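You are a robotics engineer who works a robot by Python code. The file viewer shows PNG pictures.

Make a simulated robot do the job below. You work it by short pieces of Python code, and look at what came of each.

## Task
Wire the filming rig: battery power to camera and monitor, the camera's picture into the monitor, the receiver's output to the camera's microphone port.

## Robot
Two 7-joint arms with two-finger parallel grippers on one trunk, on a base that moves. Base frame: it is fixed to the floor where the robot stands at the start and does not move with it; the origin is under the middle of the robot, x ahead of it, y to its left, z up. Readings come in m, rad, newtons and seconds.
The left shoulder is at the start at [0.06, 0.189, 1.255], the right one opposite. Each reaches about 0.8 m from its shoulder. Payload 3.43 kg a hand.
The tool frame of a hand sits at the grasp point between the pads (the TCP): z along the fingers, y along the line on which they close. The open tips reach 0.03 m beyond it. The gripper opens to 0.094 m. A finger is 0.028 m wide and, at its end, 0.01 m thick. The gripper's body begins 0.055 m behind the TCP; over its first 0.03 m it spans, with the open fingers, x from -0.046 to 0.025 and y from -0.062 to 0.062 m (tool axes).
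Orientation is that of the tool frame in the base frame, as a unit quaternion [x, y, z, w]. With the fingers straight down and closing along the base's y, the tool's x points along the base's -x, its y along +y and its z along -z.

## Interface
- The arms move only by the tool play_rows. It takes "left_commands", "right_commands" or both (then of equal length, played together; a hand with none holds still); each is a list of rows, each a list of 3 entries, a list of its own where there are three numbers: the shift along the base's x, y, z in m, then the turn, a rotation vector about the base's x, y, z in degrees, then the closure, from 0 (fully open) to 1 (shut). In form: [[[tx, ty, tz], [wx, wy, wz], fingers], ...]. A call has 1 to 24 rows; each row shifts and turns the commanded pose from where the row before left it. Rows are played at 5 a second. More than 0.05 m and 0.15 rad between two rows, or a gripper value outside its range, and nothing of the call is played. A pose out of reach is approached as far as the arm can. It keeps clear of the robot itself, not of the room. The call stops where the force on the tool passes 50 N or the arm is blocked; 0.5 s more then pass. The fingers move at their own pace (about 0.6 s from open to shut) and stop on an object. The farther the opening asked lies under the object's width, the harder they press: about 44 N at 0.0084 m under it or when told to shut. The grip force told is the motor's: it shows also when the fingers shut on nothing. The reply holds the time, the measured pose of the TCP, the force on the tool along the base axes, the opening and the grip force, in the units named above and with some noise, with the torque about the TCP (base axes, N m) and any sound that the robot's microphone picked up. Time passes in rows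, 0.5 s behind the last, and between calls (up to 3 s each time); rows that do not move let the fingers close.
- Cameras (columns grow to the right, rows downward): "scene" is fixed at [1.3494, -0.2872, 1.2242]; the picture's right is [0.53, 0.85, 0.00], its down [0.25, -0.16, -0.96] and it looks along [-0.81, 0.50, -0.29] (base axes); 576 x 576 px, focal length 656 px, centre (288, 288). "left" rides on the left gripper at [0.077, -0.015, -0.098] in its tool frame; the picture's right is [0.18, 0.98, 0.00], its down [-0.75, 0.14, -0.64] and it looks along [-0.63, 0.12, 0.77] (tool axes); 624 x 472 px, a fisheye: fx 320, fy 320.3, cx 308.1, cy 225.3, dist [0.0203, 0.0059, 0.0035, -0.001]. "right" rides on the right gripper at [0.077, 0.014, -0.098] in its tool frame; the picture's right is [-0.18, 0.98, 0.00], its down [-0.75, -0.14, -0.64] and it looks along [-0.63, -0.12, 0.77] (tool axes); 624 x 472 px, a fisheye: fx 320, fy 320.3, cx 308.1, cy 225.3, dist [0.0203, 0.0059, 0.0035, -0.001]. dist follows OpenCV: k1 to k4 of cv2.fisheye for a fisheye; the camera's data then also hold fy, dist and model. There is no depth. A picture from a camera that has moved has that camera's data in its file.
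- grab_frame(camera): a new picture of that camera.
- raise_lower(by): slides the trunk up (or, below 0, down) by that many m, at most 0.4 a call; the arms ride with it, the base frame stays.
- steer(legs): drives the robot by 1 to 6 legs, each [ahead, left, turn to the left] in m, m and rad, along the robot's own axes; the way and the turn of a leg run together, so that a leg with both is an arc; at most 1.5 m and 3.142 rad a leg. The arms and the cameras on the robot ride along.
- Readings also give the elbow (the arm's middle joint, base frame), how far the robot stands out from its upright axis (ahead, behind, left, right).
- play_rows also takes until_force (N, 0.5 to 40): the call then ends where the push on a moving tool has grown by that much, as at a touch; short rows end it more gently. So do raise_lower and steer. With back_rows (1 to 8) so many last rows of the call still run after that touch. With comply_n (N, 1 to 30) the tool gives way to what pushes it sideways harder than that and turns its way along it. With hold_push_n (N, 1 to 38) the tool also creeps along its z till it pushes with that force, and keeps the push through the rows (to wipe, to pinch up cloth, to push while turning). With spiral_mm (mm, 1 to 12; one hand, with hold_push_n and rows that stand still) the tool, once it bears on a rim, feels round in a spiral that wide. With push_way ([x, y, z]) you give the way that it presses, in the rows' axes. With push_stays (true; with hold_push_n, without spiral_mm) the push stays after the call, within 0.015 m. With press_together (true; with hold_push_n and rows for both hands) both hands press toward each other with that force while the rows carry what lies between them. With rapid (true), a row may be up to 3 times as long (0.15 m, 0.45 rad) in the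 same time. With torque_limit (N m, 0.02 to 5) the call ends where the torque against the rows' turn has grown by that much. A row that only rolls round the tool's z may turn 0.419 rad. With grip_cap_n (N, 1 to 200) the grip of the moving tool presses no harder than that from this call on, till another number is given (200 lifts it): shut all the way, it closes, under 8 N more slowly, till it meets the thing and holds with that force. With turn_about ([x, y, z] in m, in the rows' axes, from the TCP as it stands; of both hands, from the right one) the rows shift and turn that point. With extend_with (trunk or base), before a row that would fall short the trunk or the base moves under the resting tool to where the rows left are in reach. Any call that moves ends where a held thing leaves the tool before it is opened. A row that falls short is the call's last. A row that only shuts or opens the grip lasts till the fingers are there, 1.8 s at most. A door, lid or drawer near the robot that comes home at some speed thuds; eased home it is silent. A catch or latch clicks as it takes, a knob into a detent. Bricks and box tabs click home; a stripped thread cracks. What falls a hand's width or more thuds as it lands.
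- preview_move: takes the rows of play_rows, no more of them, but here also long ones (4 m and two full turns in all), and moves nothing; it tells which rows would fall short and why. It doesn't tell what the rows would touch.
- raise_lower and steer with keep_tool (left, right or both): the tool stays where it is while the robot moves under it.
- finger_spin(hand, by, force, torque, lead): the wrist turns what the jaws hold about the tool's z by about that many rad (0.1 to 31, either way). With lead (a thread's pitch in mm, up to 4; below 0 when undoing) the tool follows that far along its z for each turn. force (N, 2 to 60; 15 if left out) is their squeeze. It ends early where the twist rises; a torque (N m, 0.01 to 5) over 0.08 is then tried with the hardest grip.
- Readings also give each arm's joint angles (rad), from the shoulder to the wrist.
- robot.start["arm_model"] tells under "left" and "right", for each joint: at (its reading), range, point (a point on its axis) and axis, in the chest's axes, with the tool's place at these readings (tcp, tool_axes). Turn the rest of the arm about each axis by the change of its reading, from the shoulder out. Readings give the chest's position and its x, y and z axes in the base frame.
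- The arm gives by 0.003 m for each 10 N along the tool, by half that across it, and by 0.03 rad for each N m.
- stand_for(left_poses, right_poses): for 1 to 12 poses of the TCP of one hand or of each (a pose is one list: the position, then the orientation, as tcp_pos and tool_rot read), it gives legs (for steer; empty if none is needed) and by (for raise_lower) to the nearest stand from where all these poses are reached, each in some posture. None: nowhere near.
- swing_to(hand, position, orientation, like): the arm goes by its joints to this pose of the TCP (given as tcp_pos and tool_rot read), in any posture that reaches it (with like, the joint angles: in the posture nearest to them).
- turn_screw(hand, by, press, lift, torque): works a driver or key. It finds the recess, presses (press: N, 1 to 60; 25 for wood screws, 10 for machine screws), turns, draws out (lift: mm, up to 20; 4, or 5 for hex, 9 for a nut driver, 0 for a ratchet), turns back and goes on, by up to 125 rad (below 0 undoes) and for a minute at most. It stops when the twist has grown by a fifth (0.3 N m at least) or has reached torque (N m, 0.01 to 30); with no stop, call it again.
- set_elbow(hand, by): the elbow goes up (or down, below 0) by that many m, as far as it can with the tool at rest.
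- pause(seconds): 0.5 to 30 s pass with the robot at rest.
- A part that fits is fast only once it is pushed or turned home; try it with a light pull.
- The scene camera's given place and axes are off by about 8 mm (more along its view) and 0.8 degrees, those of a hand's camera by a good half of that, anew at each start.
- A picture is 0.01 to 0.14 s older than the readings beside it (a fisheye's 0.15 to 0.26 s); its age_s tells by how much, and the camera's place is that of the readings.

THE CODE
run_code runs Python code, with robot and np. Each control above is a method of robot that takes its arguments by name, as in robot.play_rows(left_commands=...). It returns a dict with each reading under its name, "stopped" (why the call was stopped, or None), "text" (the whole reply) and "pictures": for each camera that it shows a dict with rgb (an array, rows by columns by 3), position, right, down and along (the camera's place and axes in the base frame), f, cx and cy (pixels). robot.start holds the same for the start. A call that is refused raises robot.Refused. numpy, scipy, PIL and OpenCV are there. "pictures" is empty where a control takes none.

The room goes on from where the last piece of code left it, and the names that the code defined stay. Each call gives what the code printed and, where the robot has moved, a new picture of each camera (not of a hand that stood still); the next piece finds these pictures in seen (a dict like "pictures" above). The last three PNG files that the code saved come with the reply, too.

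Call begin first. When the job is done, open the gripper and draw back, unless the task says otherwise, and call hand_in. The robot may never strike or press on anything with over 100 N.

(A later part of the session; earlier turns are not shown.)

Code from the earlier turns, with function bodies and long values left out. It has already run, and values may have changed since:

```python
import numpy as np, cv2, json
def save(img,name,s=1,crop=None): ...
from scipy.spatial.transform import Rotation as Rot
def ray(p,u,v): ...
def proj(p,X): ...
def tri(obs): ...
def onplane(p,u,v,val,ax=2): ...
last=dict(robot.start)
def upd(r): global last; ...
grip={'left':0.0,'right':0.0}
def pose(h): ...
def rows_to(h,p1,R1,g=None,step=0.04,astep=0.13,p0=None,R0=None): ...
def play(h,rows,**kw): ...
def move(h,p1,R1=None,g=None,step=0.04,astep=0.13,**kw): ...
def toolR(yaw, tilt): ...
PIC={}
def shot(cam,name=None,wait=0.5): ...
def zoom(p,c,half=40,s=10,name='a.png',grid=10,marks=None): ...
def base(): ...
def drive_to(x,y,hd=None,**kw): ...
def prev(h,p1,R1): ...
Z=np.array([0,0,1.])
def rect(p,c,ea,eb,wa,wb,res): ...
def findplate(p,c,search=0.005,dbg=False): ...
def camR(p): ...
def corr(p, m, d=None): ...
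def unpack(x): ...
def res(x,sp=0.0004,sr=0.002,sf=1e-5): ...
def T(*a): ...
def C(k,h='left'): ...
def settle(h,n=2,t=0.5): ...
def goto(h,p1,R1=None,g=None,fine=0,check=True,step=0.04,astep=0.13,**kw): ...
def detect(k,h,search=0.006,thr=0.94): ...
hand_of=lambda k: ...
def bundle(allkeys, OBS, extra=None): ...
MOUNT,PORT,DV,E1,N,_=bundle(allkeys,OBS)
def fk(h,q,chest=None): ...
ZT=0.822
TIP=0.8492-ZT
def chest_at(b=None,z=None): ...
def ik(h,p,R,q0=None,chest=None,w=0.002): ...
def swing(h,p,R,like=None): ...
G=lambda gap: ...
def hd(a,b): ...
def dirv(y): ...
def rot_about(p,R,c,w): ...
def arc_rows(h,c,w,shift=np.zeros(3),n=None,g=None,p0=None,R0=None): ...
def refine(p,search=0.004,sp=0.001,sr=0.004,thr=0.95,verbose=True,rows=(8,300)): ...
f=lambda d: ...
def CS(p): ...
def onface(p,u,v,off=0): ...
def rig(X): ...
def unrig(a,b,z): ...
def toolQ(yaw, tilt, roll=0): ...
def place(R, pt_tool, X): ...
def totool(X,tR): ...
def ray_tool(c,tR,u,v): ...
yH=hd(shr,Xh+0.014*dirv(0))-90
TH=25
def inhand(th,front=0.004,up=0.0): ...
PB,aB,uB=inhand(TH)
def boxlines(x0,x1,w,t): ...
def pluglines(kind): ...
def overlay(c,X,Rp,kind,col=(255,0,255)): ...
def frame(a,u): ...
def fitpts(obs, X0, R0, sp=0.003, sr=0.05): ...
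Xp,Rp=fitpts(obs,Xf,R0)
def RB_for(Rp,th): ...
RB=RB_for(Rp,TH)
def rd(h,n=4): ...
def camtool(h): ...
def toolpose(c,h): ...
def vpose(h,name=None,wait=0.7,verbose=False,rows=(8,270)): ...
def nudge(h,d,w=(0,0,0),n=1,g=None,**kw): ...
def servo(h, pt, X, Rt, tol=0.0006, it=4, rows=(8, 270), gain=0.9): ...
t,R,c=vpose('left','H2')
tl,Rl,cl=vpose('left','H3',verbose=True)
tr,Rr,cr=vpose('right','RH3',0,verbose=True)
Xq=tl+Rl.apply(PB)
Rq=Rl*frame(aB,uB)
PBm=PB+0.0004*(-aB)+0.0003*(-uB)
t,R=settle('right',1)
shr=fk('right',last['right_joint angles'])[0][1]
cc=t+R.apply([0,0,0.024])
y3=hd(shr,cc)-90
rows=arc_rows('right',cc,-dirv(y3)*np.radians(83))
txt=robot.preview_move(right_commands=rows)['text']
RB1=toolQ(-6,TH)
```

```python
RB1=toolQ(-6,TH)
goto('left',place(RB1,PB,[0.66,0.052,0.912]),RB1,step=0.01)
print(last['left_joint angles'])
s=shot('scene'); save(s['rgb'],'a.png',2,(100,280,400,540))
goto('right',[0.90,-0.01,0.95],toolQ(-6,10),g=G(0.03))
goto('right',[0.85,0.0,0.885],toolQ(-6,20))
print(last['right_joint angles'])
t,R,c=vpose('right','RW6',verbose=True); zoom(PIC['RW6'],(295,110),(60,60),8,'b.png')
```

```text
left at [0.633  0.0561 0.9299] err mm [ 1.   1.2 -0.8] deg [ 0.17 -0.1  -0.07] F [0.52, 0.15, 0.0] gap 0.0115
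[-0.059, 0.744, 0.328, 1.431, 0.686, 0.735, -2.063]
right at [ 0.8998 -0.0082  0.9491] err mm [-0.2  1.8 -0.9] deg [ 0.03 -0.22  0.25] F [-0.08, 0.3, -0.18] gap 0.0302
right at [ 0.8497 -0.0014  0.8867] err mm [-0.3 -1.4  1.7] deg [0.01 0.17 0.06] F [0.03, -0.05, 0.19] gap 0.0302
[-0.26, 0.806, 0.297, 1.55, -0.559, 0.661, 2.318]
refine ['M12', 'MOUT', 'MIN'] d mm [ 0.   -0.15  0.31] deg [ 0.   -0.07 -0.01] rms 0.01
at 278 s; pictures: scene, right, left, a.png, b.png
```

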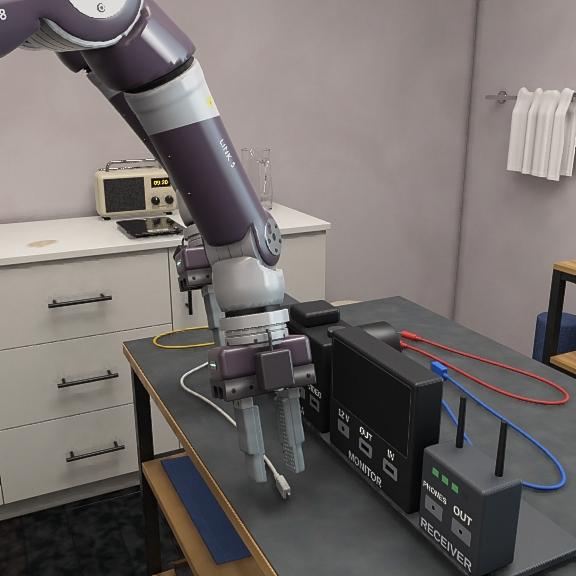

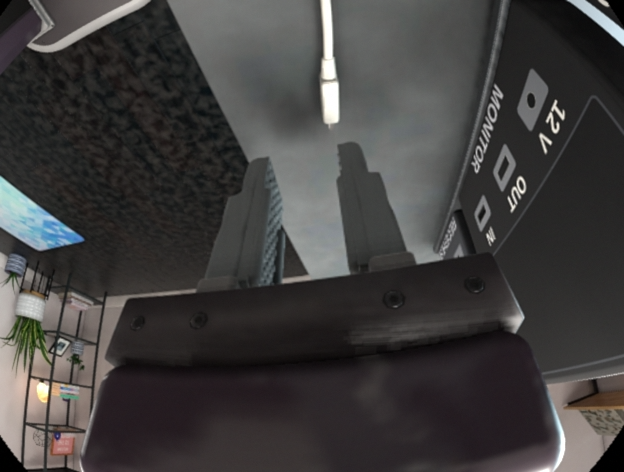

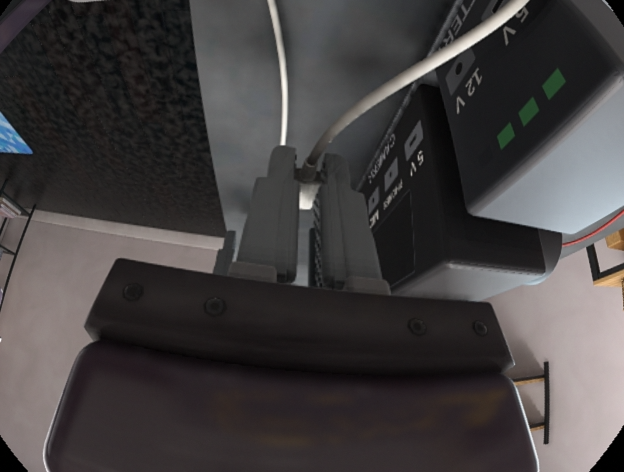

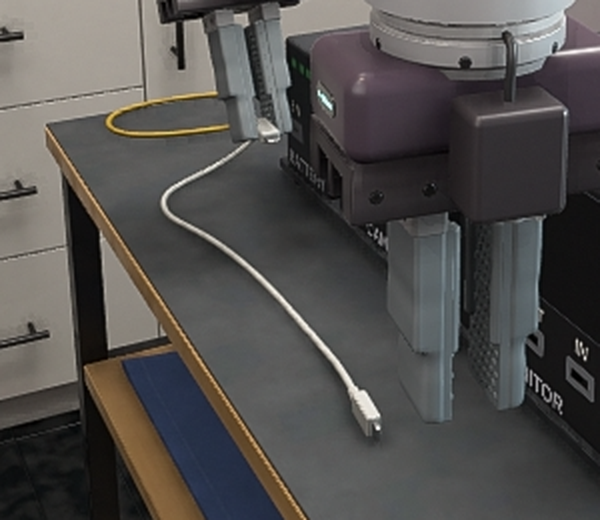

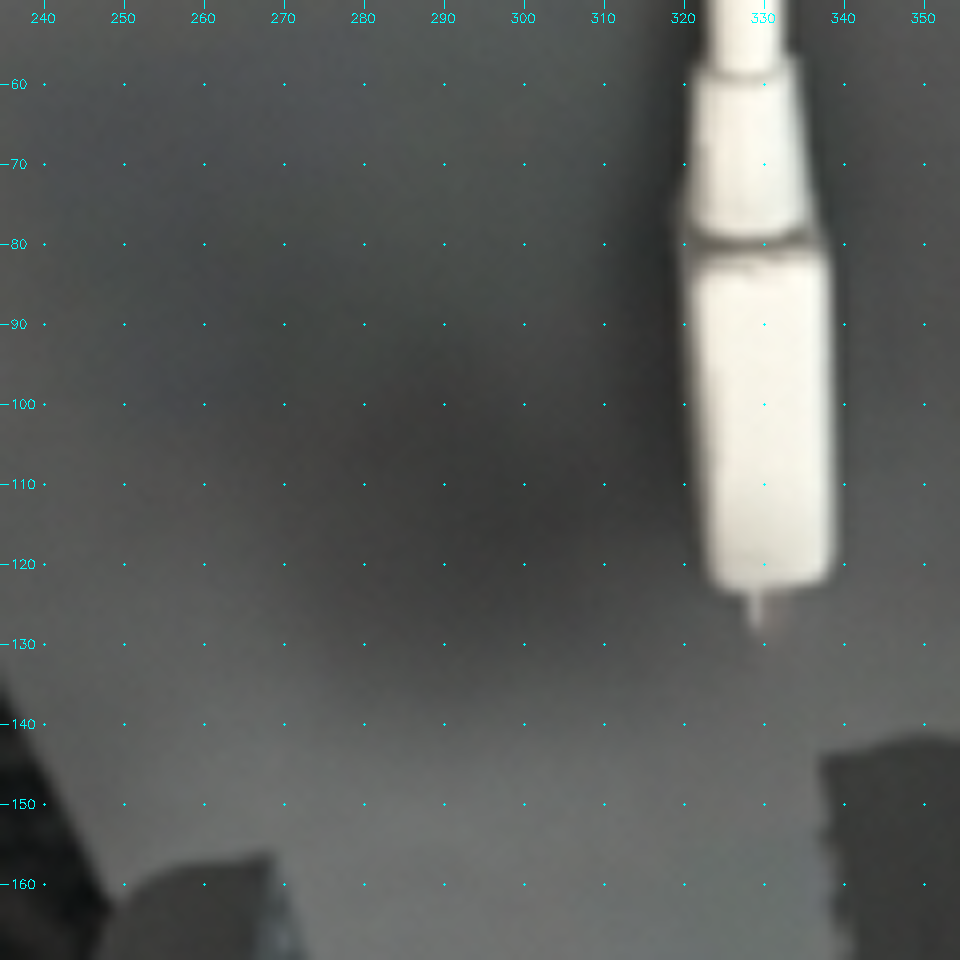

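```python
a1,a2=[onplane(c,u,v,0.834) for u,v in((329.5,81),(330.5,123.3))]
yA=hd(a1,a2); print(a1,a2,yA,np.linalg.norm(a2-a1))
RA=toolQ(yA,0,0)
X=np.array([a2[0],a2[1],ZT])+0.002*dirv(yA)
goto('right',place(RA,[0.014,0,TIP],X+[0,0,0.03]),RA,g=G(0.014))
goto('right',place(RA,[0.014,0,TIP],X+[0,0,0.004]),RA)
t,R,c=vpose('right','RW7',verbose=True); zoom(PIC['RW7'],(305,130),(45,50),10,'a.png')
print(last['right_joint angles'])
```

```text
[0.8298 0.0177 0.834 ] [0.8555 0.0121 0.834 ] -12.28406407787479 0.02636057789784539
right at [0.8714 0.008  0.8767] err mm [ 0.2 -0.7 -2.5] deg [-0.23  0.02 -0.12] F [-0.3, -0.29, -0.49] gap 0.0143
right at [0.8712 0.0095 0.8546] err mm [0.  0.8 1.4] deg [ 0.2  -0.25 -0.23] F [-0.05, 0.08, -0.45] gap 0.0143
refine ['M12', 'MOUT', 'MIN'] d mm [ 0.14 -0.66 -0.8 ] deg [-0.11 -0.16 -0.03] rms 0.06
[-0.054, 0.859, 0.283, 1.553, -0.01, 0.443, 1.756]
at 282 s; pictures: scene, right, a.png
```

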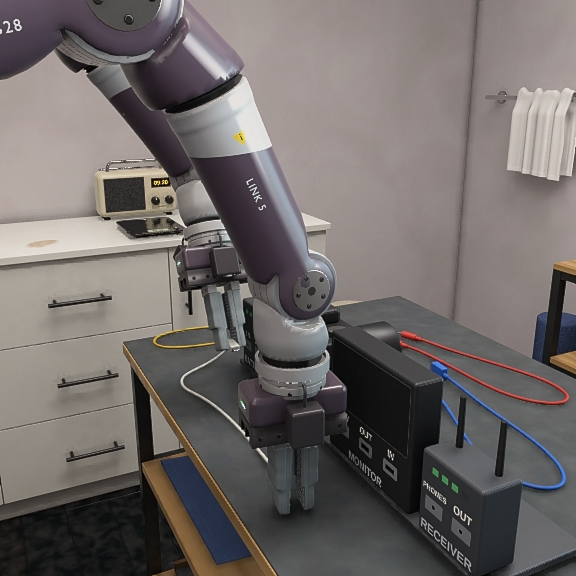

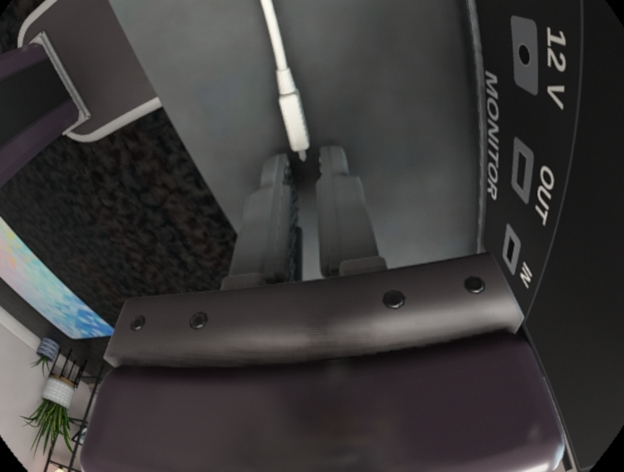

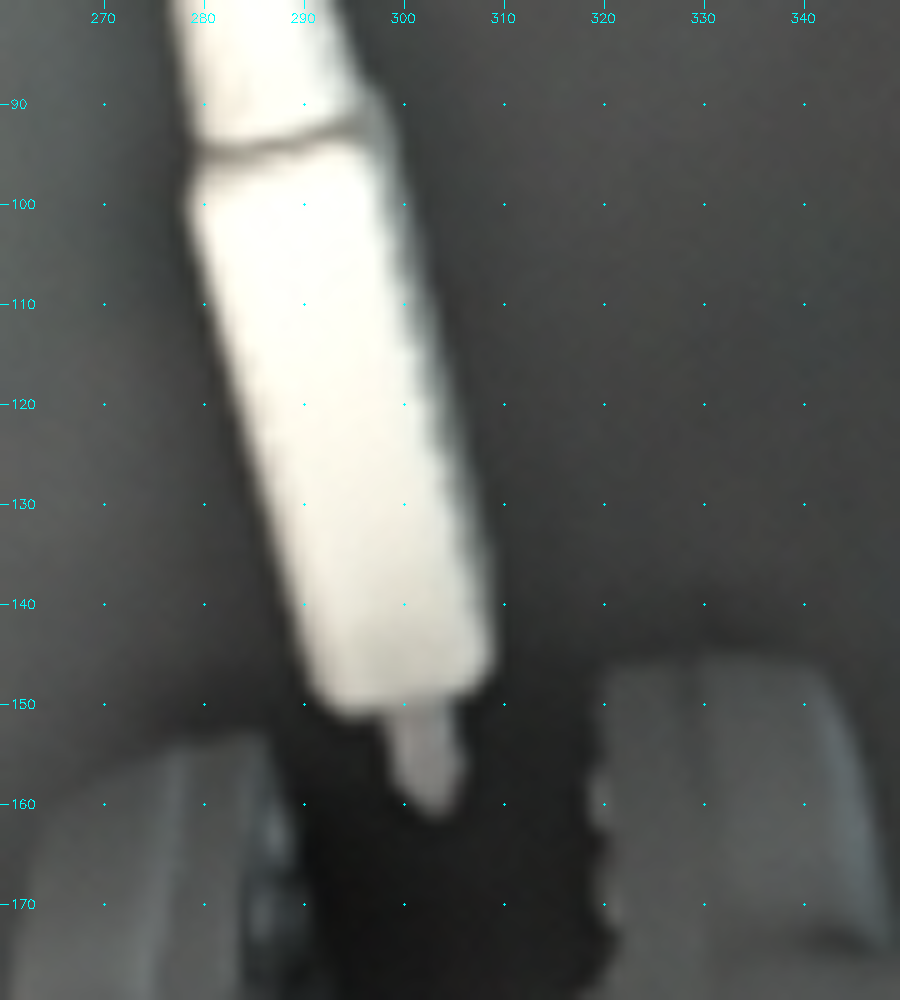

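```python
f2=onplane(c,300.5,150.2,0.834); print('face top in tool',R.inv().apply(f2-t),t)
def touch_down(h,n=14,f=2):
    r=play(h,[[[0,0,-0.0007],[0,0,0],grip[h]]]*n,until_force=f); t,R,c=vpose(h); print('down at',t,last[h+'_mean force'] if h+'_mean force' in last else '')
    return t,R,c
t,R,c=touch_down('right')
play('right',[[[0,0,0.0004],[0,0,0],G(0.009)],[[0,0,0],[0,0,0],G(0.005)],[[0,0,0],[0,0,0],G(0.005)]])
print(last['right_finger_gap'])
nudge('right',-0.002*dirv(yA),n=2)
play('right',[[[0,0,0],[0,0,0],1.0]]*3)
print(last['right_finger_gap'],last['right_grip_force'],last['right_force'])
nudge('right',[0,0,0.02],n=4)
print(last['right_finger_gap'])
p=shot('right','RW8'); zoom(p,(300,130),(45,50),9,'a.png')
```

```text
face top in tool [ 0.0159 -0.0005  0.0214] [0.8709 0.0095 0.8555]
STOPPED: stopped in row 9 (right hand): the force on the tool changed by as much as was asked; the commanded pose now lies on the row's line, as far along as the tool got
down at [0.871  0.0099 0.85  ] [0.14, 0.05, 0.23]
0.0048
0.0012 43.9 [0.3, -0.1, -0.8]
0.0012
at 289 s; pictures: scene, right, a.png
```

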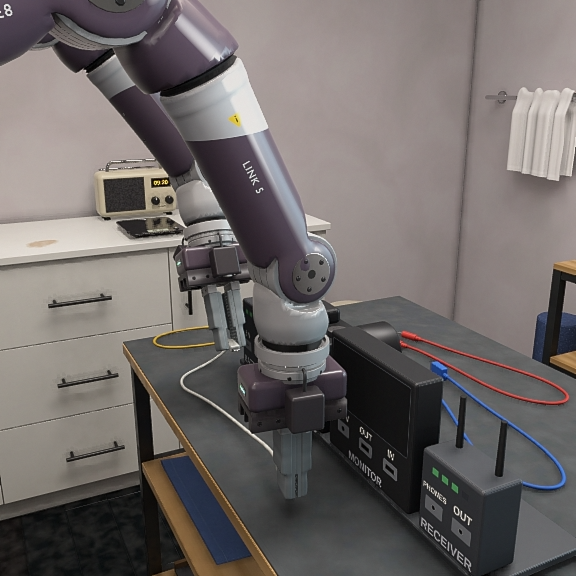

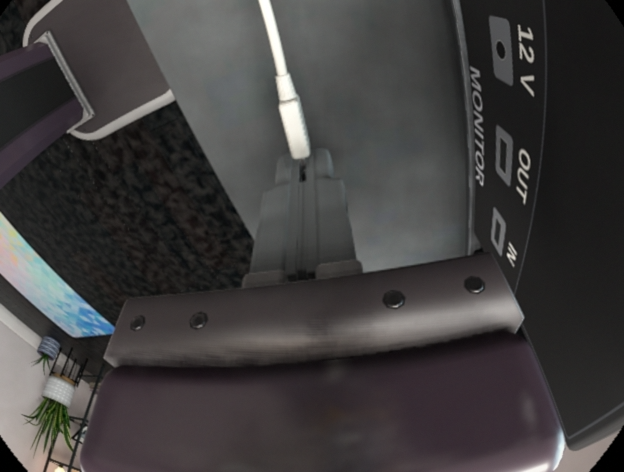

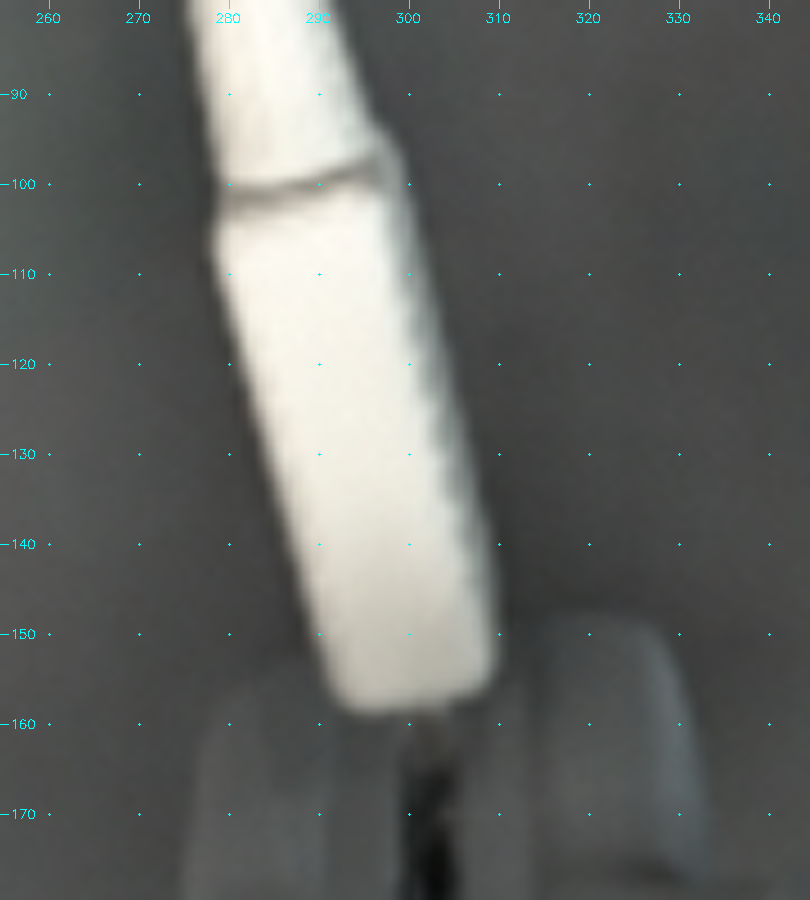

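```python
YR=np.degrees(np.arctan2(N[1],N[0])); RPORT=frame(N,Z)
r=upd(robot.steer(legs=[[-0.065,0,0]],keep_tool='both')); print(r['stopped'],base(),pose('left')[0],pose('right')[0])
goto('right',pose('right')[0]+[0.01,-0.01,0.02],toolQ(-5,0))
for X,y in (([0.60,0.03,0.915],15),([0.55,0.02,0.91],45),([0.545,0.03,0.90],70)):
    RB1=toolQ(y,TH); goto('left',place(RB1,PB,X),RB1,step=0.012,astep=0.08); print(last['left_joint angles'])
s=shot('scene'); save(s['rgb'],'a.png',3,(100,280,400,540))
```

```text
None [ 0.6541 -0.5258  1.473 ] [0.6318 0.0559 0.931 ] [0.8678 0.0095 0.8708]
right at [ 0.8783 -0.0001  0.8907] err mm [ 0.5  0.4 -0.1] deg [-0.12 -0.11 -0.16] F [-0.02, 0.11, -0.16] gap 0.0012
left at [0.5727 0.0211 0.9337] err mm [-0.1 -1.6 -0. ] deg [-0.17  0.3  -0.09] F [-0.21, 0.09, -0.49] gap 0.0115
[0.047, 0.71, 0.349, 1.452, 0.747, 0.627, -1.878]
left at [0.529  0.0008 0.9276] err mm [-1.1  0.7 -1.1] deg [ 0.26  0.11 -0.12] F [0.07, 0.04, -0.2] gap 0.0115
[0.099, 0.508, 0.541, 1.621, 1.131, 0.34, -1.854]
left at [0.5373 0.0046 0.9197] err mm [1.9 1.1 1. ] deg [-0.16 -0.12  0.37] F [0.11, 0.06, -0.11] gap 0.0115
[-0.005, 0.443, 0.653, 1.606, 1.424, 0.106, -1.646]
at 301 s; pictures: scene, right, left, a.png
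```

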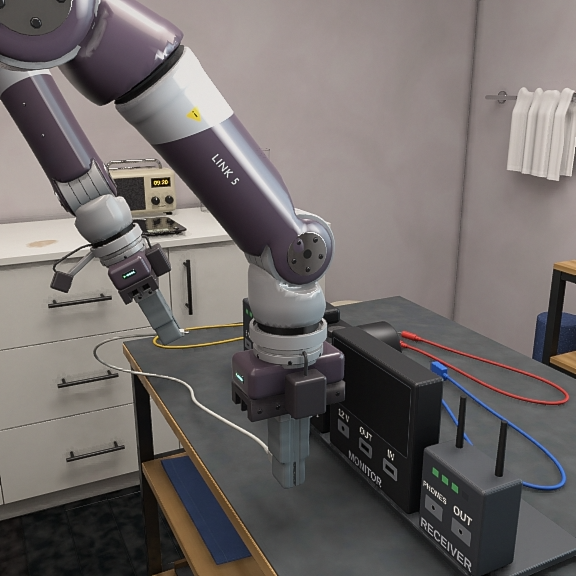

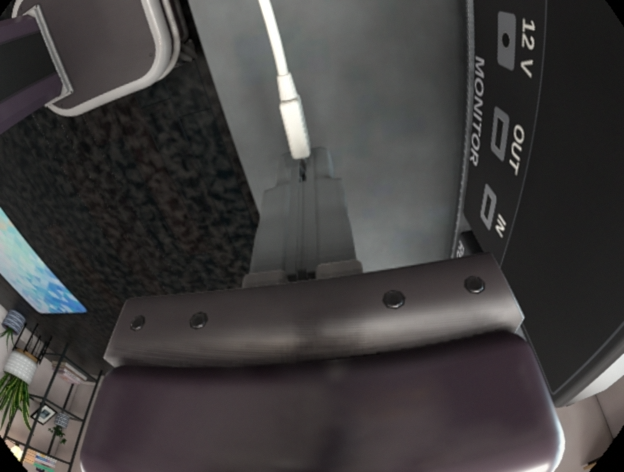

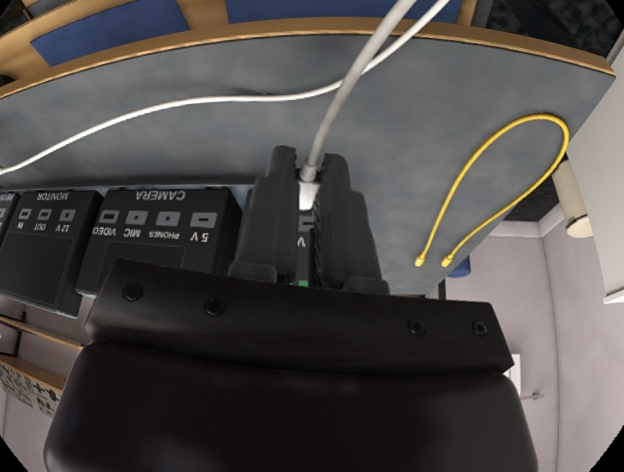

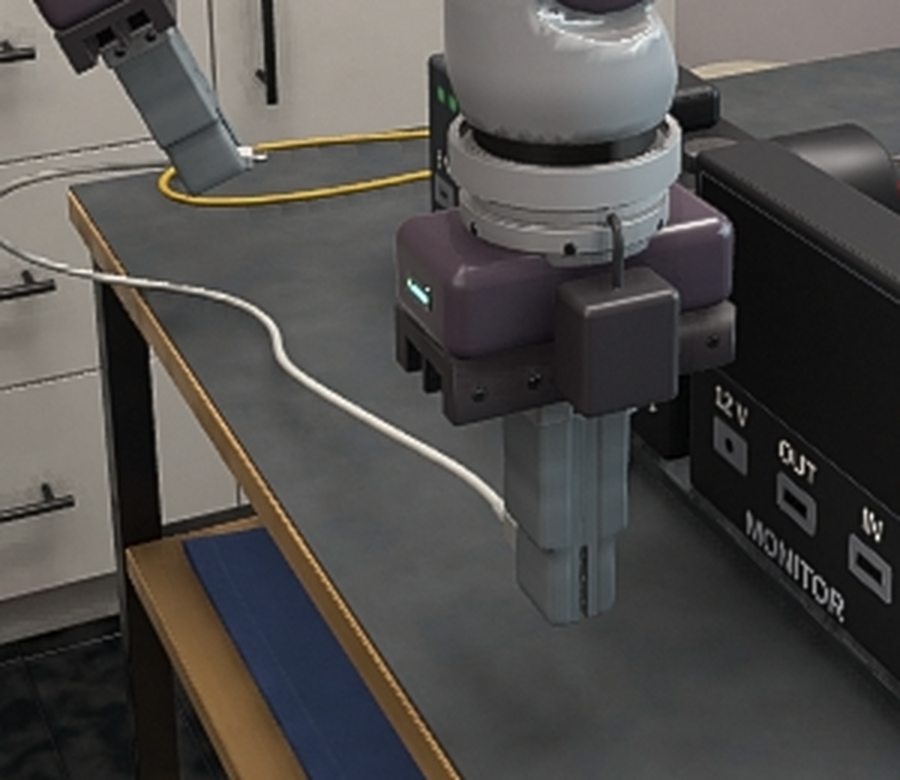

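```python
RI=RB_for(RPORT,TH)
goto('left',place(toolQ(75,TH),PBm,PORT['B5']-0.045*N+[0,0,0.015]),toolQ(75,TH),step=0.012,astep=0.05); print(last['left_joint angles'])
goto('left',place(RI,PBm,PORT['B5']-0.022*N),RI,step=0.01,astep=0.05); print(last['left_joint angles'])
t,R,c=servo('left',PBm,PORT['B5']-0.014*N,RI)
t,R,c=vpose('left','I0',verbose=True)
Xq=t+R.apply(PBm); Rq=R*frame(aB,uB)
hole=[(proj(c,PORT['B5']+np.array([[sx*0.0045,0,sz*0.0015] for sx,sz in((-1,-1),(1,-1),(1,1),(-1,1),(-1,-1))])@np.array([E1,N,Z])),(0,255,0))]
zoom(PIC['I0'],(305,200),(35,35),12,'a.png',marks=overlay(c,Xq,Rq,'usb')+hole)
print(last['left_joint angles'])
```

```text
left at [0.5499 0.0505 0.9006] err mm [-0.7 -0.5 -1.3] deg [ 0.06 -0.01  0.01] F [-0.35, 0.33, -0.05] gap 0.0115
[-0.047, 0.794, 0.236, 1.66, 1.325, 0.054, -1.435]
left at [0.5571 0.0716 0.8884] err mm [-0.3 -1.4  1.5] deg [ 0.03  0.15 -0.22] F [0.21, -0.38, 0.04] gap 0.0115
[-0.089, 0.649, 0.616, 1.276, -0.248, 0.168, 0.328]
 servo err mm [ 0.7   8.78 -0.74] deg [ 0.02 -0.06  0.27] vis
 servo err mm [ 0.11 -0.08 -0.78] deg [ 0.08 -0.1   0.18] vis
 servo err mm [ 0.01  0.84 -0.  ] deg [-0.05 -0.14  0.07] vis
 servo err mm [0.45 0.61 0.05] deg [-0.05 -0.14  0.06] vis
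 servo err mm [ 0.01 -1.33  0.55] deg [-0.09 -0.05  0.23] vis
refine ['C5', 'CPH', 'CMIC'] d mm [-0.08 -0.43  0.33] deg [ 0.01 -0.08 -0.08] rms 0.01
[-0.087, 0.691, 0.583, 1.244, -0.213, 0.188, 0.291]
at 313 s; pictures: scene, left, a.png
```

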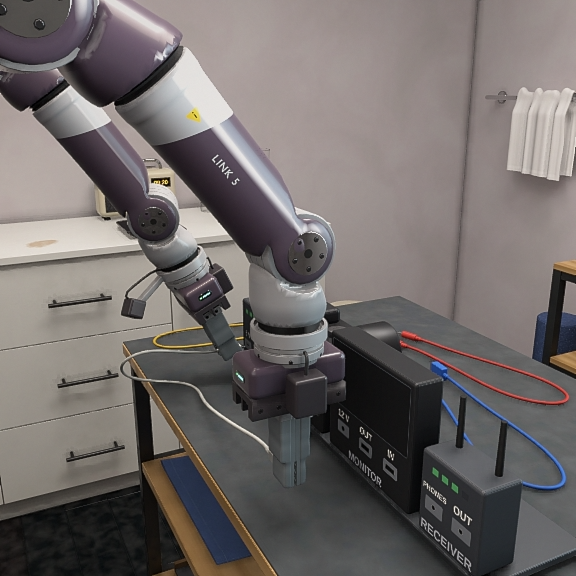

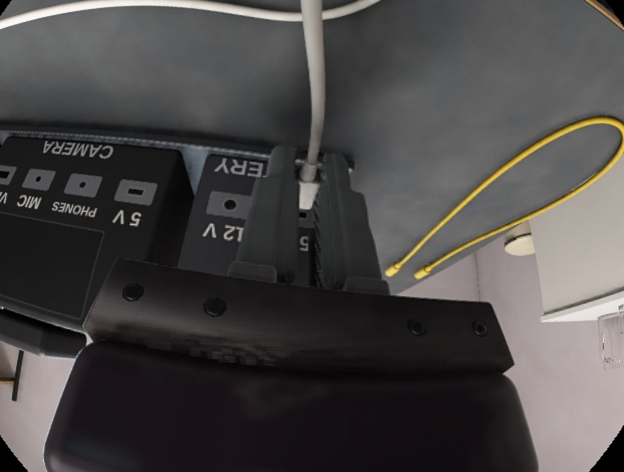

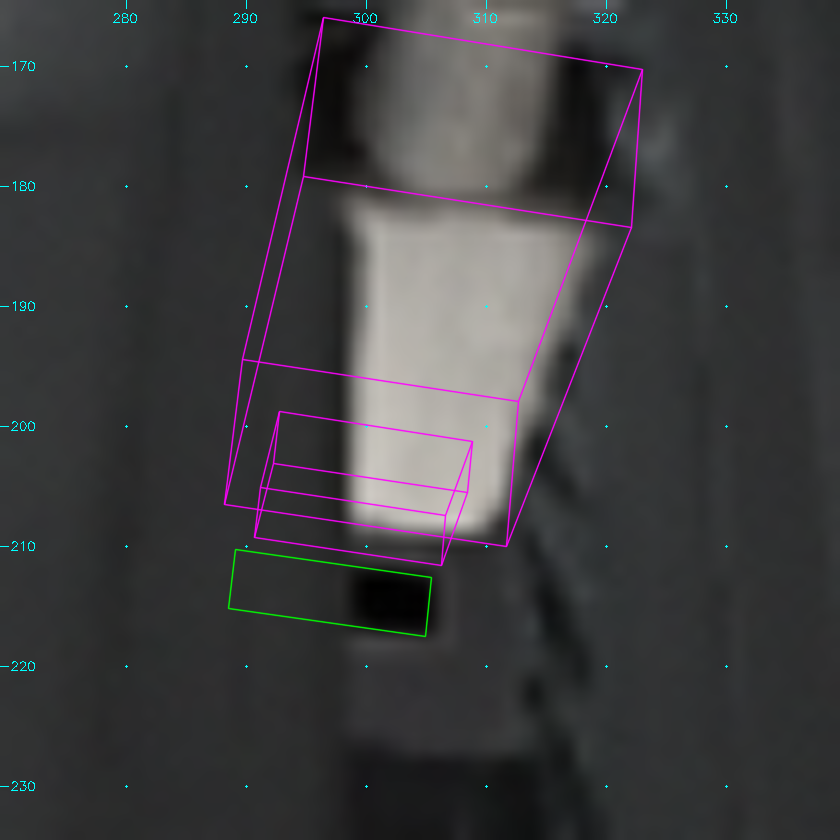

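```python
def state(h,port,pt,tag=''):
    t,R,c=vpose(h); X=t+R.apply(pt)-PORT[port]; F=np.array(last[h+'_mean force'])
    print(tag,'lat %.2f depth %.2f up %.2f mm | F lat %.1f n %.1f up %.1f | gap %.4f %s'%(X@E1*1e3,X@N*1e3,X[2]*1e3,F@E1,F@N,F[2],last[h+'_finger_gap'],'' if 'd' in c else 'NO PORTS'))
    return np.array([X@E1,X@N,X[2]]),np.array([F@E1,F@N,F[2]]),c
def sounds(r):
    for l in r['text'].split('\n'):
        if any(w in l.lower() for w in('sound','click','heard','thud','microphone')): print('  >>',l)
def advance(h,port,pt,steps,ds=0.001,fmax=6,correct=True):
    X,F,c=state(h,port,pt,'start')
    for i in range(steps):
        d=ds*N
        if correct and X[1]<-0.0065 and np.linalg.norm(F)<1.5: d=d-0.5*(X[0]*E1+X[2]*Z)
        r=nudge(h,d); sounds(r)
        X,F,c=state(h,port,pt,str(i))
        if np.linalg.norm(F)>fmax or r['stopped']: break
    return X,F,c
X,F,c=advance('left','B5',PBm,14)
```

```text
start lat -0.10 depth -12.66 up -0.55 mm | F lat 0.1 n 0.2 up -0.1 | gap 0.0115 
0 lat 0.02 depth -11.14 up 0.18 mm | F lat -0.0 n 0.3 up 0.2 | gap 0.0115 
1 lat -0.19 depth -10.64 up 0.39 mm | F lat -0.0 n 0.4 up 0.0 | gap 0.0115 
2 lat -0.37 depth -10.05 up 0.61 mm | F lat 0.3 n 0.2 up -0.4 | gap 0.0115 
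3 lat -0.24 depth -8.66 up 0.43 mm | F lat -0.1 n 0.0 up 0.0 | gap 0.0115 
4 lat 0.77 depth -7.87 up -0.74 mm | F lat 0.1 n -0.4 up 0.0 | gap 0.0115 
5 lat 0.33 depth -7.33 up 0.15 mm | F lat 0.3 n -1.7 up -0.1 | gap 0.0115 
6 lat 0.28 depth -6.85 up 0.28 mm | F lat -0.0 n -2.4 up 0.0 | gap 0.0115 
7 lat -0.09 depth -6.15 up 0.28 mm | F lat 0.2 n -5.1 up 0.4 | gap 0.0115 
8 lat -0.48 depth -5.75 up 0.35 mm | F lat -0.1 n -7.6 up 1.2 | gap 0.0115
at 325 s; pictures: scene, left
```

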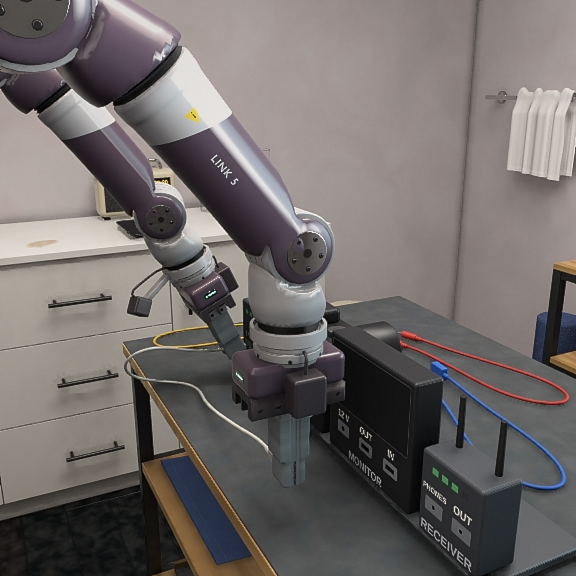

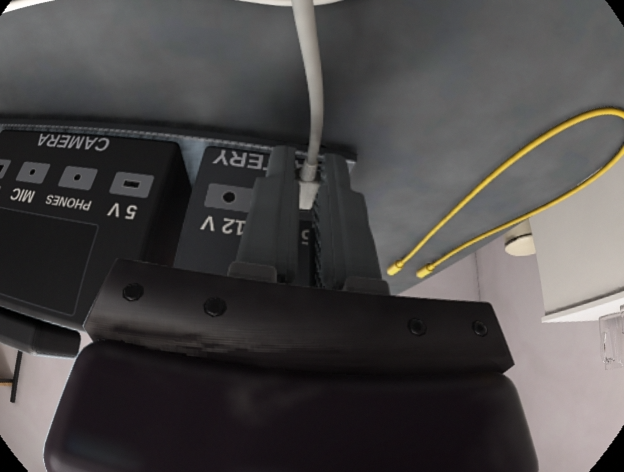

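```python
t,R,c=vpose('left','I1')
def holebox(c,port,w=0.0045,h=0.0016):
    return [(proj(c,PORT[port]+np.array([[sx*w,0,sz*h] for sx,sz in((-1,-1),(1,-1),(1,1),(-1,1),(-1,-1))])@np.array([E1,N,Z])),(0,255,0))]
def gam(p,g=0.6):
    q=dict(p); q['rgb']=(255*(p['rgb']/255.)**g).astype(np.uint8); return q
a=zoom(gam(PIC['I0']),(305,195),(25,38),12,None); b=zoom(gam(PIC['I1']),(305,195),(25,38),12,None,marks=holebox(c,'B5'))
save(np.hstack([a,b]),'a.png')
s=shot('scene',None,0); zoom(gam(s),(235,345),(28,22),16,'b.png')
```

```text
at 325 s; pictures: scene, a.png, b.png
```

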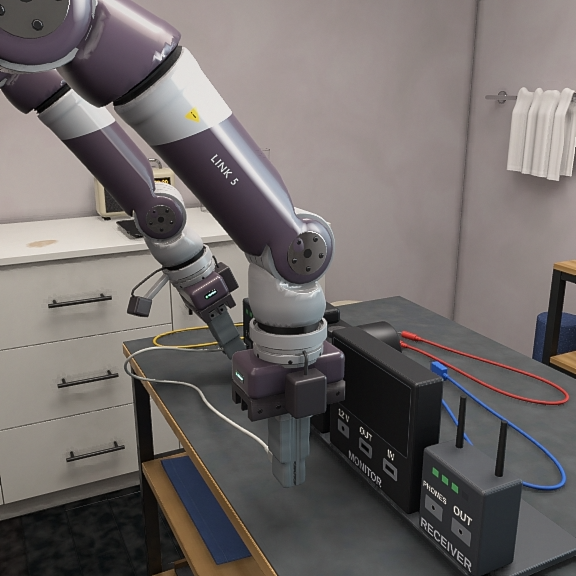

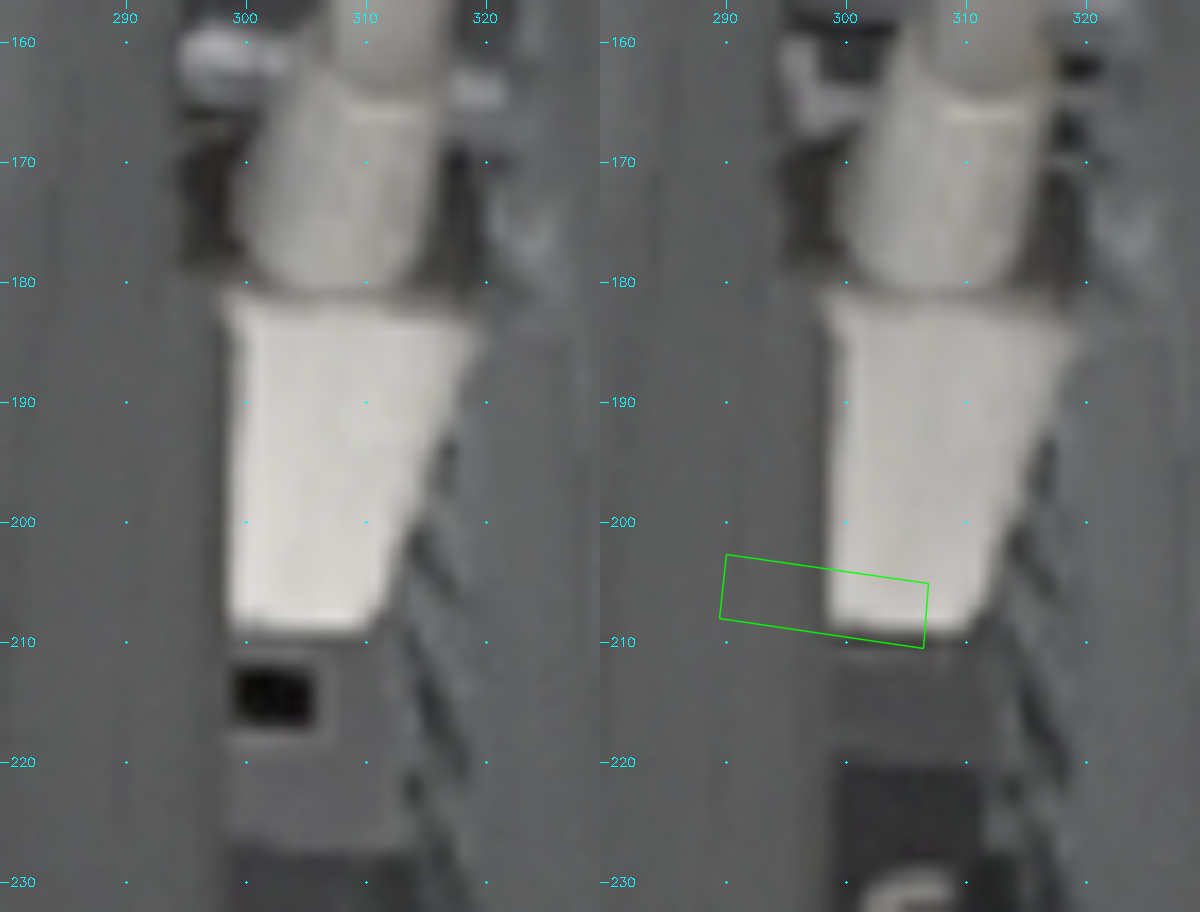

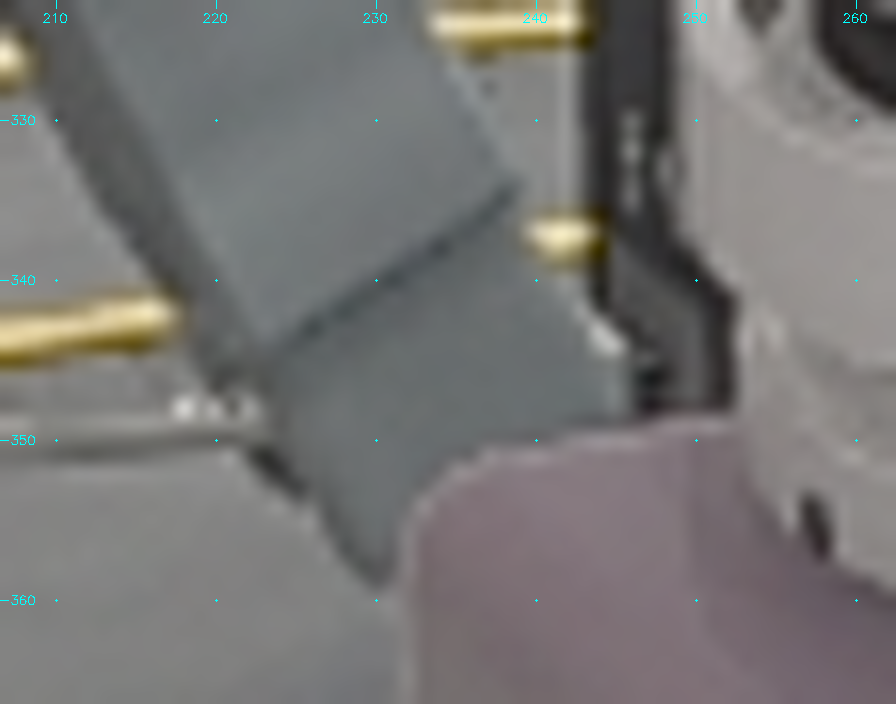

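```python
X,F,c=advance('left','B5',PBm,5,fmax=14,correct=False)
print(last['left_ft_torque'],c['d'])
```

```text
start lat -0.48 depth -5.73 up 0.35 mm | F lat -0.6 n -7.3 up 1.0 | gap 0.0115 
0 lat -0.47 depth -5.71 up 0.36 mm | F lat -1.6 n -7.5 up 1.2 | gap 0.0115 
1 lat -0.54 depth -5.18 up 0.30 mm | F lat -2.7 n -8.8 up 1.5 | gap 0.0115 
2 lat -0.77 depth -4.40 up 0.36 mm | F lat -1.9 n -11.2 up 1.6 | gap 0.0115 
3 lat -0.82 depth -3.54 up 0.14 mm | F lat -2.5 n -11.9 up 1.8 | gap 0.0115 
4 lat -0.84 depth -3.53 up 0.18 mm | F lat -3.1 n -11.5 up 1.2 | gap 0.0115 
[-0.16, 0.12, 0.16] [ 0.0005  0.     -0.      0.0001 -0.0002 -0.0004]
at 332 s; pictures: scene
```

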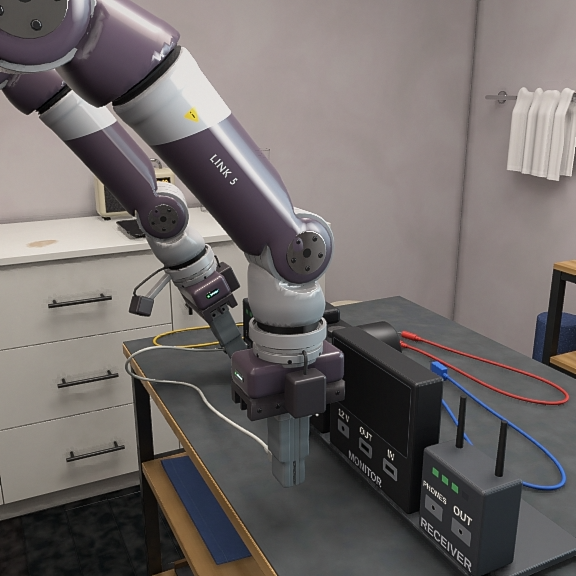

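```python
def push(h,port,pt,steps,fmax=22,ds=0.001,k=0.00025):
    X,F,c=state(h,port,pt,'start')
    for i in range(steps):
        d=ds*N+np.clip(k*F[0],-0.0008,0.0008)*E1*(abs(F[0])>1)+np.clip(k*F[2],-0.0008,0.0008)*Z*(abs(F[2])>1.5)
        r=nudge(h,d); sounds(r)
        X,F,c=state(h,port,pt,str(i))
        if np.linalg.norm(F)>fmax or r['stopped']: break
    return X,F,c
X,F,c=push('left','B5',PBm,8,fmax=19)
print(c['d'])
```

```text
start lat -0.84 depth -3.53 up 0.19 mm | F lat -3.6 n -11.3 up 1.4 | gap 0.0115 
  >> heard: snap
0 lat -0.92 depth -1.38 up 0.33 mm | F lat -2.7 n -8.9 up 1.3 | gap 0.0115 
1 lat -1.02 depth -0.51 up 0.37 mm | F lat -0.8 n -9.4 up 1.7 | gap 0.0115 
2 lat -1.02 depth -0.49 up 0.36 mm | F lat -0.8 n -10.1 up 1.8 | gap 0.0115 
3 lat -0.93 depth -0.41 up 0.32 mm | F lat -1.9 n -12.1 up 2.4 | gap 0.0115 
4 lat -1.01 depth -0.41 up 0.34 mm | F lat 0.6 n -16.4 up 1.4 | gap 0.0115 
5 lat -1.03 depth -0.35 up 0.33 mm | F lat -0.1 n -18.5 up 3.1 | gap 0.0115 
6 lat -0.99 depth -0.21 up 0.26 mm | F lat -0.7 n -19.7 up 1.5 | gap 0.0115 
[ 0.0005  0.0003 -0.0001  0.0003  0.001   0.0006]
at 340 s; pictures: scene, left
```

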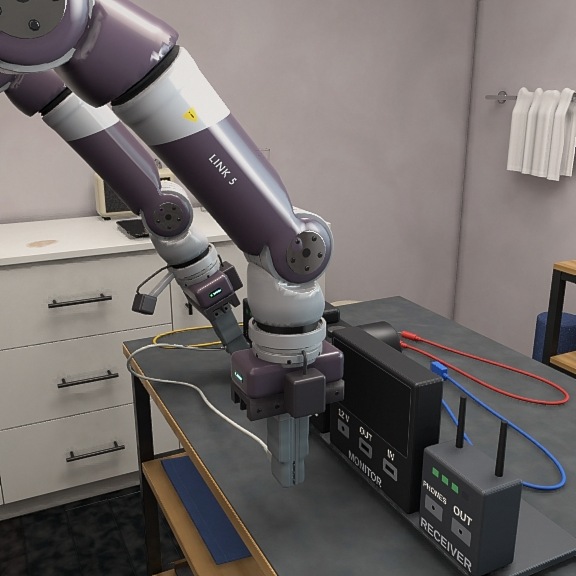

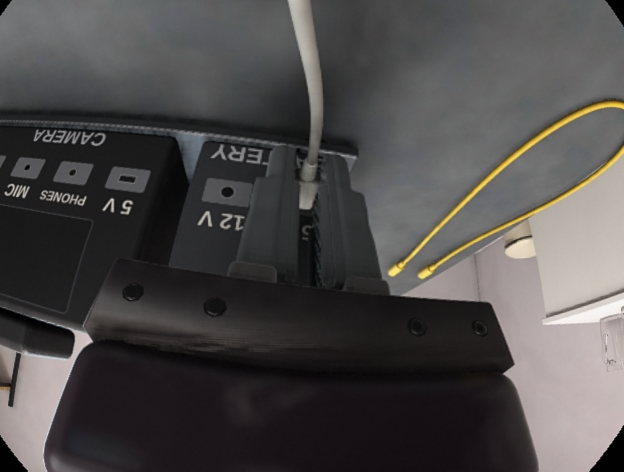

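```python
def relax(h,port,pt,target=0.0,it=12):
    for i in range(it):
        X,F,c=state(h,port,pt,'relax')
        e=F-np.array([0,target,0])
        if abs(e[1])<1.2 and np.abs(e).max()<2: break
        d=np.clip(e*0.00025,-0.002,0.002)
        d=np.where((np.abs(e)>1.2)&(np.abs(d)<0.0005),np.sign(d)*0.0005,d)
        r=nudge(h,d[0]*E1+d[1]*N+d[2]*Z); sounds(r)
    return X,F,c
relax('left','B5',PBm,0)
print('pull'); X,F,c=relax('left','B5',PBm,3.0,4)
relax('left','B5',PBm,-1.0,4)
```

```text
relax lat -0.99 depth -0.20 up 0.25 mm | F lat -0.5 n -19.6 up 1.6 | gap 0.0115 
relax lat -1.00 depth -0.19 up 0.26 mm | F lat -0.1 n -17.5 up -0.3 | gap 0.0115 
relax lat -0.89 depth 0.09 up 0.17 mm | F lat 0.1 n -12.0 up -1.4 | gap 0.0115 
relax lat -0.93 depth -0.07 up 0.22 mm | F lat 0.3 n -6.6 up -2.6 | gap 0.0115 
relax lat -1.02 depth -0.23 up 0.27 mm | F lat -0.8 n -5.3 up -1.5 | gap 0.0115 
relax lat -1.05 depth -0.30 up 0.32 mm | F lat 0.9 n -1.1 up -3.0 | gap 0.0115 
relax lat -1.04 depth -0.35 up 0.32 mm | F lat -0.7 n -0.0 up -1.3 | gap 0.0115 
pull
relax lat -1.04 depth -0.35 up 0.31 mm | F lat -0.6 n 0.6 up -0.5 | gap 0.0115 
relax lat -1.07 depth -0.38 up 0.28 mm | F lat 0.0 n 2.9 up 0.0 | gap 0.0115 
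relax lat -1.06 depth -0.36 up 0.26 mm | F lat -0.2 n 2.9 up -0.1 | gap 0.0115 
relax lat -1.07 depth -0.38 up 0.24 mm | F lat 0.7 n -0.3 up 2.7 | gap 0.0115 
relax lat -1.08 depth -0.52 up 0.34 mm | F lat 1.1 n -0.2 up 0.9 | gap 0.0115
at 353 s; pictures: scene
```

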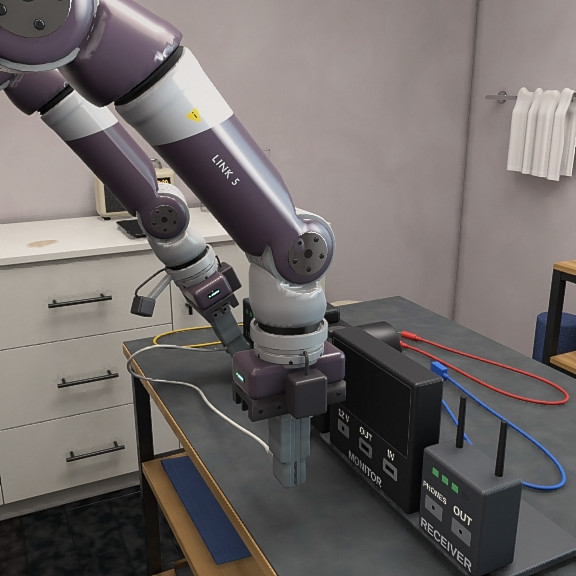

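```python
def release(h,gap=0.024):
    r=play(h,[[[0,0,0],[0,0,0],G(gap)]]*3); sounds(r)
    r=nudge(h,-0.012*N+[0,0,0.024],n=4); sounds(r)
    r=nudge(h,-0.02*N+[0,0,0.015],n=3); sounds(r)
release('left')
t,R,c=vpose('left','I2',verbose=True)
zoom(gam(PIC['I2']),proj(c,PORT['B5']),(45,45),10,'a.png',marks=overlay(c,PORT['B5'],RPORT,'usb'))
```

```text
refine ['C5', 'CPH', 'CMIC', 'CVID'] d mm [-0.49 -0.21  1.68] deg [ 0.18 -0.1  -0.1 ] rms 0.04
at 357 s; pictures: scene, left, a.png
```

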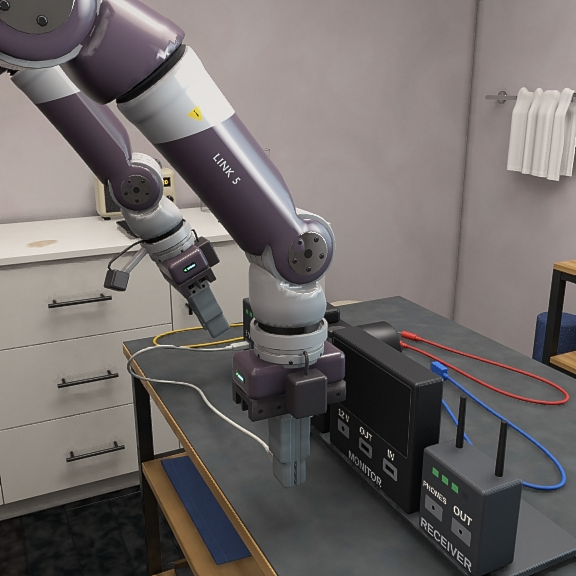

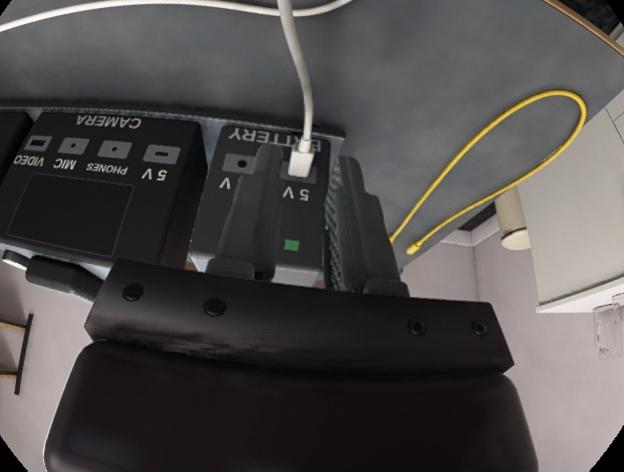

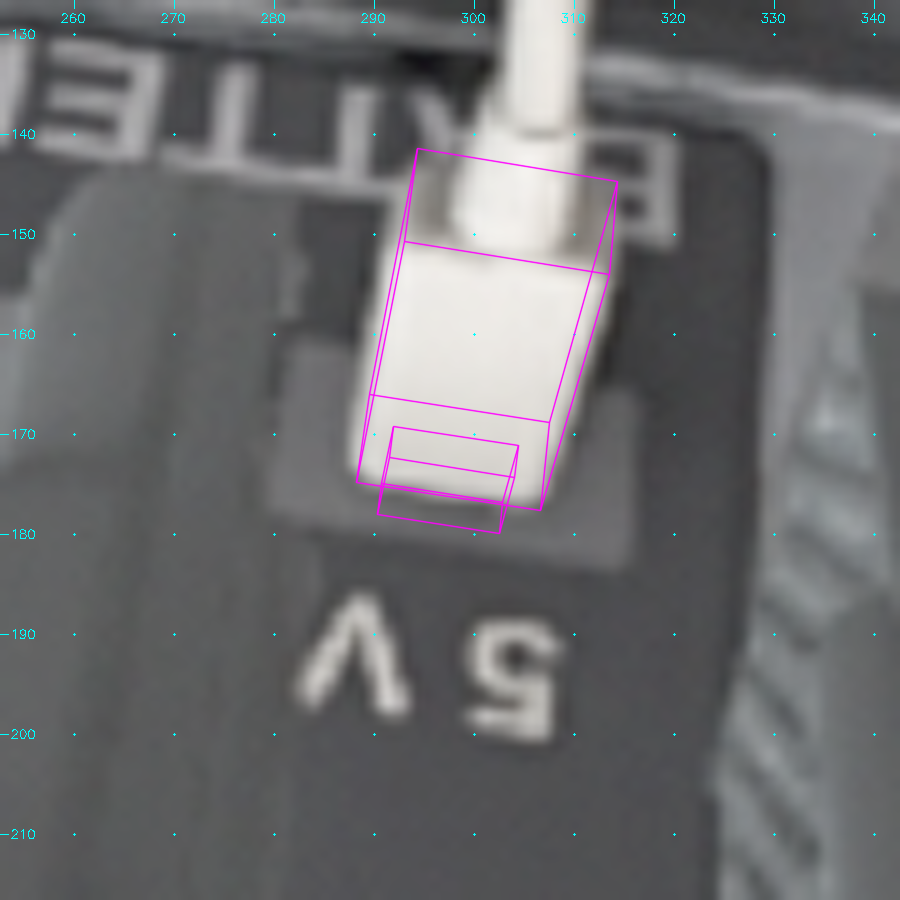

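```python
def shoulder(h): return fk(h,last[h+'_joint angles'])[0][1]
def planeR(h,tcp,tilt,spin):
    return toolR(hd(shoulder(h),tcp),tilt)*Rot.from_euler('z',spin,degrees=True)
def path_rows(h,poses,g=None):
    p0,R0=pose(h); rows=[]
    for p1,R1 in poses:
        rows+=rows_to(h,p1,R1,g,step=0.03,astep=0.12,p0=p0,R0=R0); p0,R0=np.array(p1,float),R1
    return rows
def plane_move(h,a,b,n=None,run=True):
    # a, b: (tcp, tilt, spin); the tool's z stays in the arm's plane all the way
    if n is None: n=int(np.ceil(max(np.linalg.norm(np.array(a[0])-b[0])/0.025,np.hypot(a[1]-b[1],a[2]-b[2])/6.0,1)))
    ps=[]
    for s in np.linspace(0,1,n+1):
        p=(1-s)*np.array(a[0],float)+s*np.array(b[0],float); ps.append((p,planeR(h,p,(1-s)*a[1]+s*b[1],(1-s)*a[2]+s*b[2])))
    rows=path_rows(h,ps)
    txt=robot.preview_move(**{h+'_commands':rows[:24]})['text']; print(len(rows),txt)
    if 'every' not in txt: raise RuntimeError(txt)
    if run:
        r=play(h,rows); settle(h,1); print(h,pose(h)[0],last[h+'_joint angles'])
        if r['stopped']: raise RuntimeError(r['stopped'])
Xh=np.array([0.845,0.02,0.90]); beta=hd(shoulder('left'),Xh); yH=beta-65+2; print(beta,yH)
RA=toolQ(yH,0,0); PA=np.array([0.0145,0,0.0225])
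goto('right',place(RA,PA,Xh),RA,step=0.01)
p1=np.array([0.62,0.02,0.99])
goto('left',p1,planeR('left',p1,12,0)); print(last['left_joint angles'])
p2=np.array([0.72,-0.07,0.96])
plane_move('left',(p1,12,0),(p2,90,90))
```

```text
51.343983996412845 -11.656016003587155
right at [0.8587 0.0176 0.9219] err mm [-0.5  0.5 -0.6] deg [ 0.34 -0.03  0.29] F [-0.44, 0.25, -0.14] gap 0.0012
left at [0.6199 0.0187 0.9908] err mm [-0.1 -1.3  0.8] deg [0.26 0.09 0.04] F [0.09, 0.18, -0.14] gap 0.0237
[-0.22, 0.508, 0.438, 1.389, -0.009, 0.59, 0.01]
21 every row is in reach
left [ 0.7209 -0.0698  0.9588] [-0.499, 0.471, 1.271, 1.436, 0.012, -1.609, -1.573]
at 366 s; pictures: scene, right, left
```

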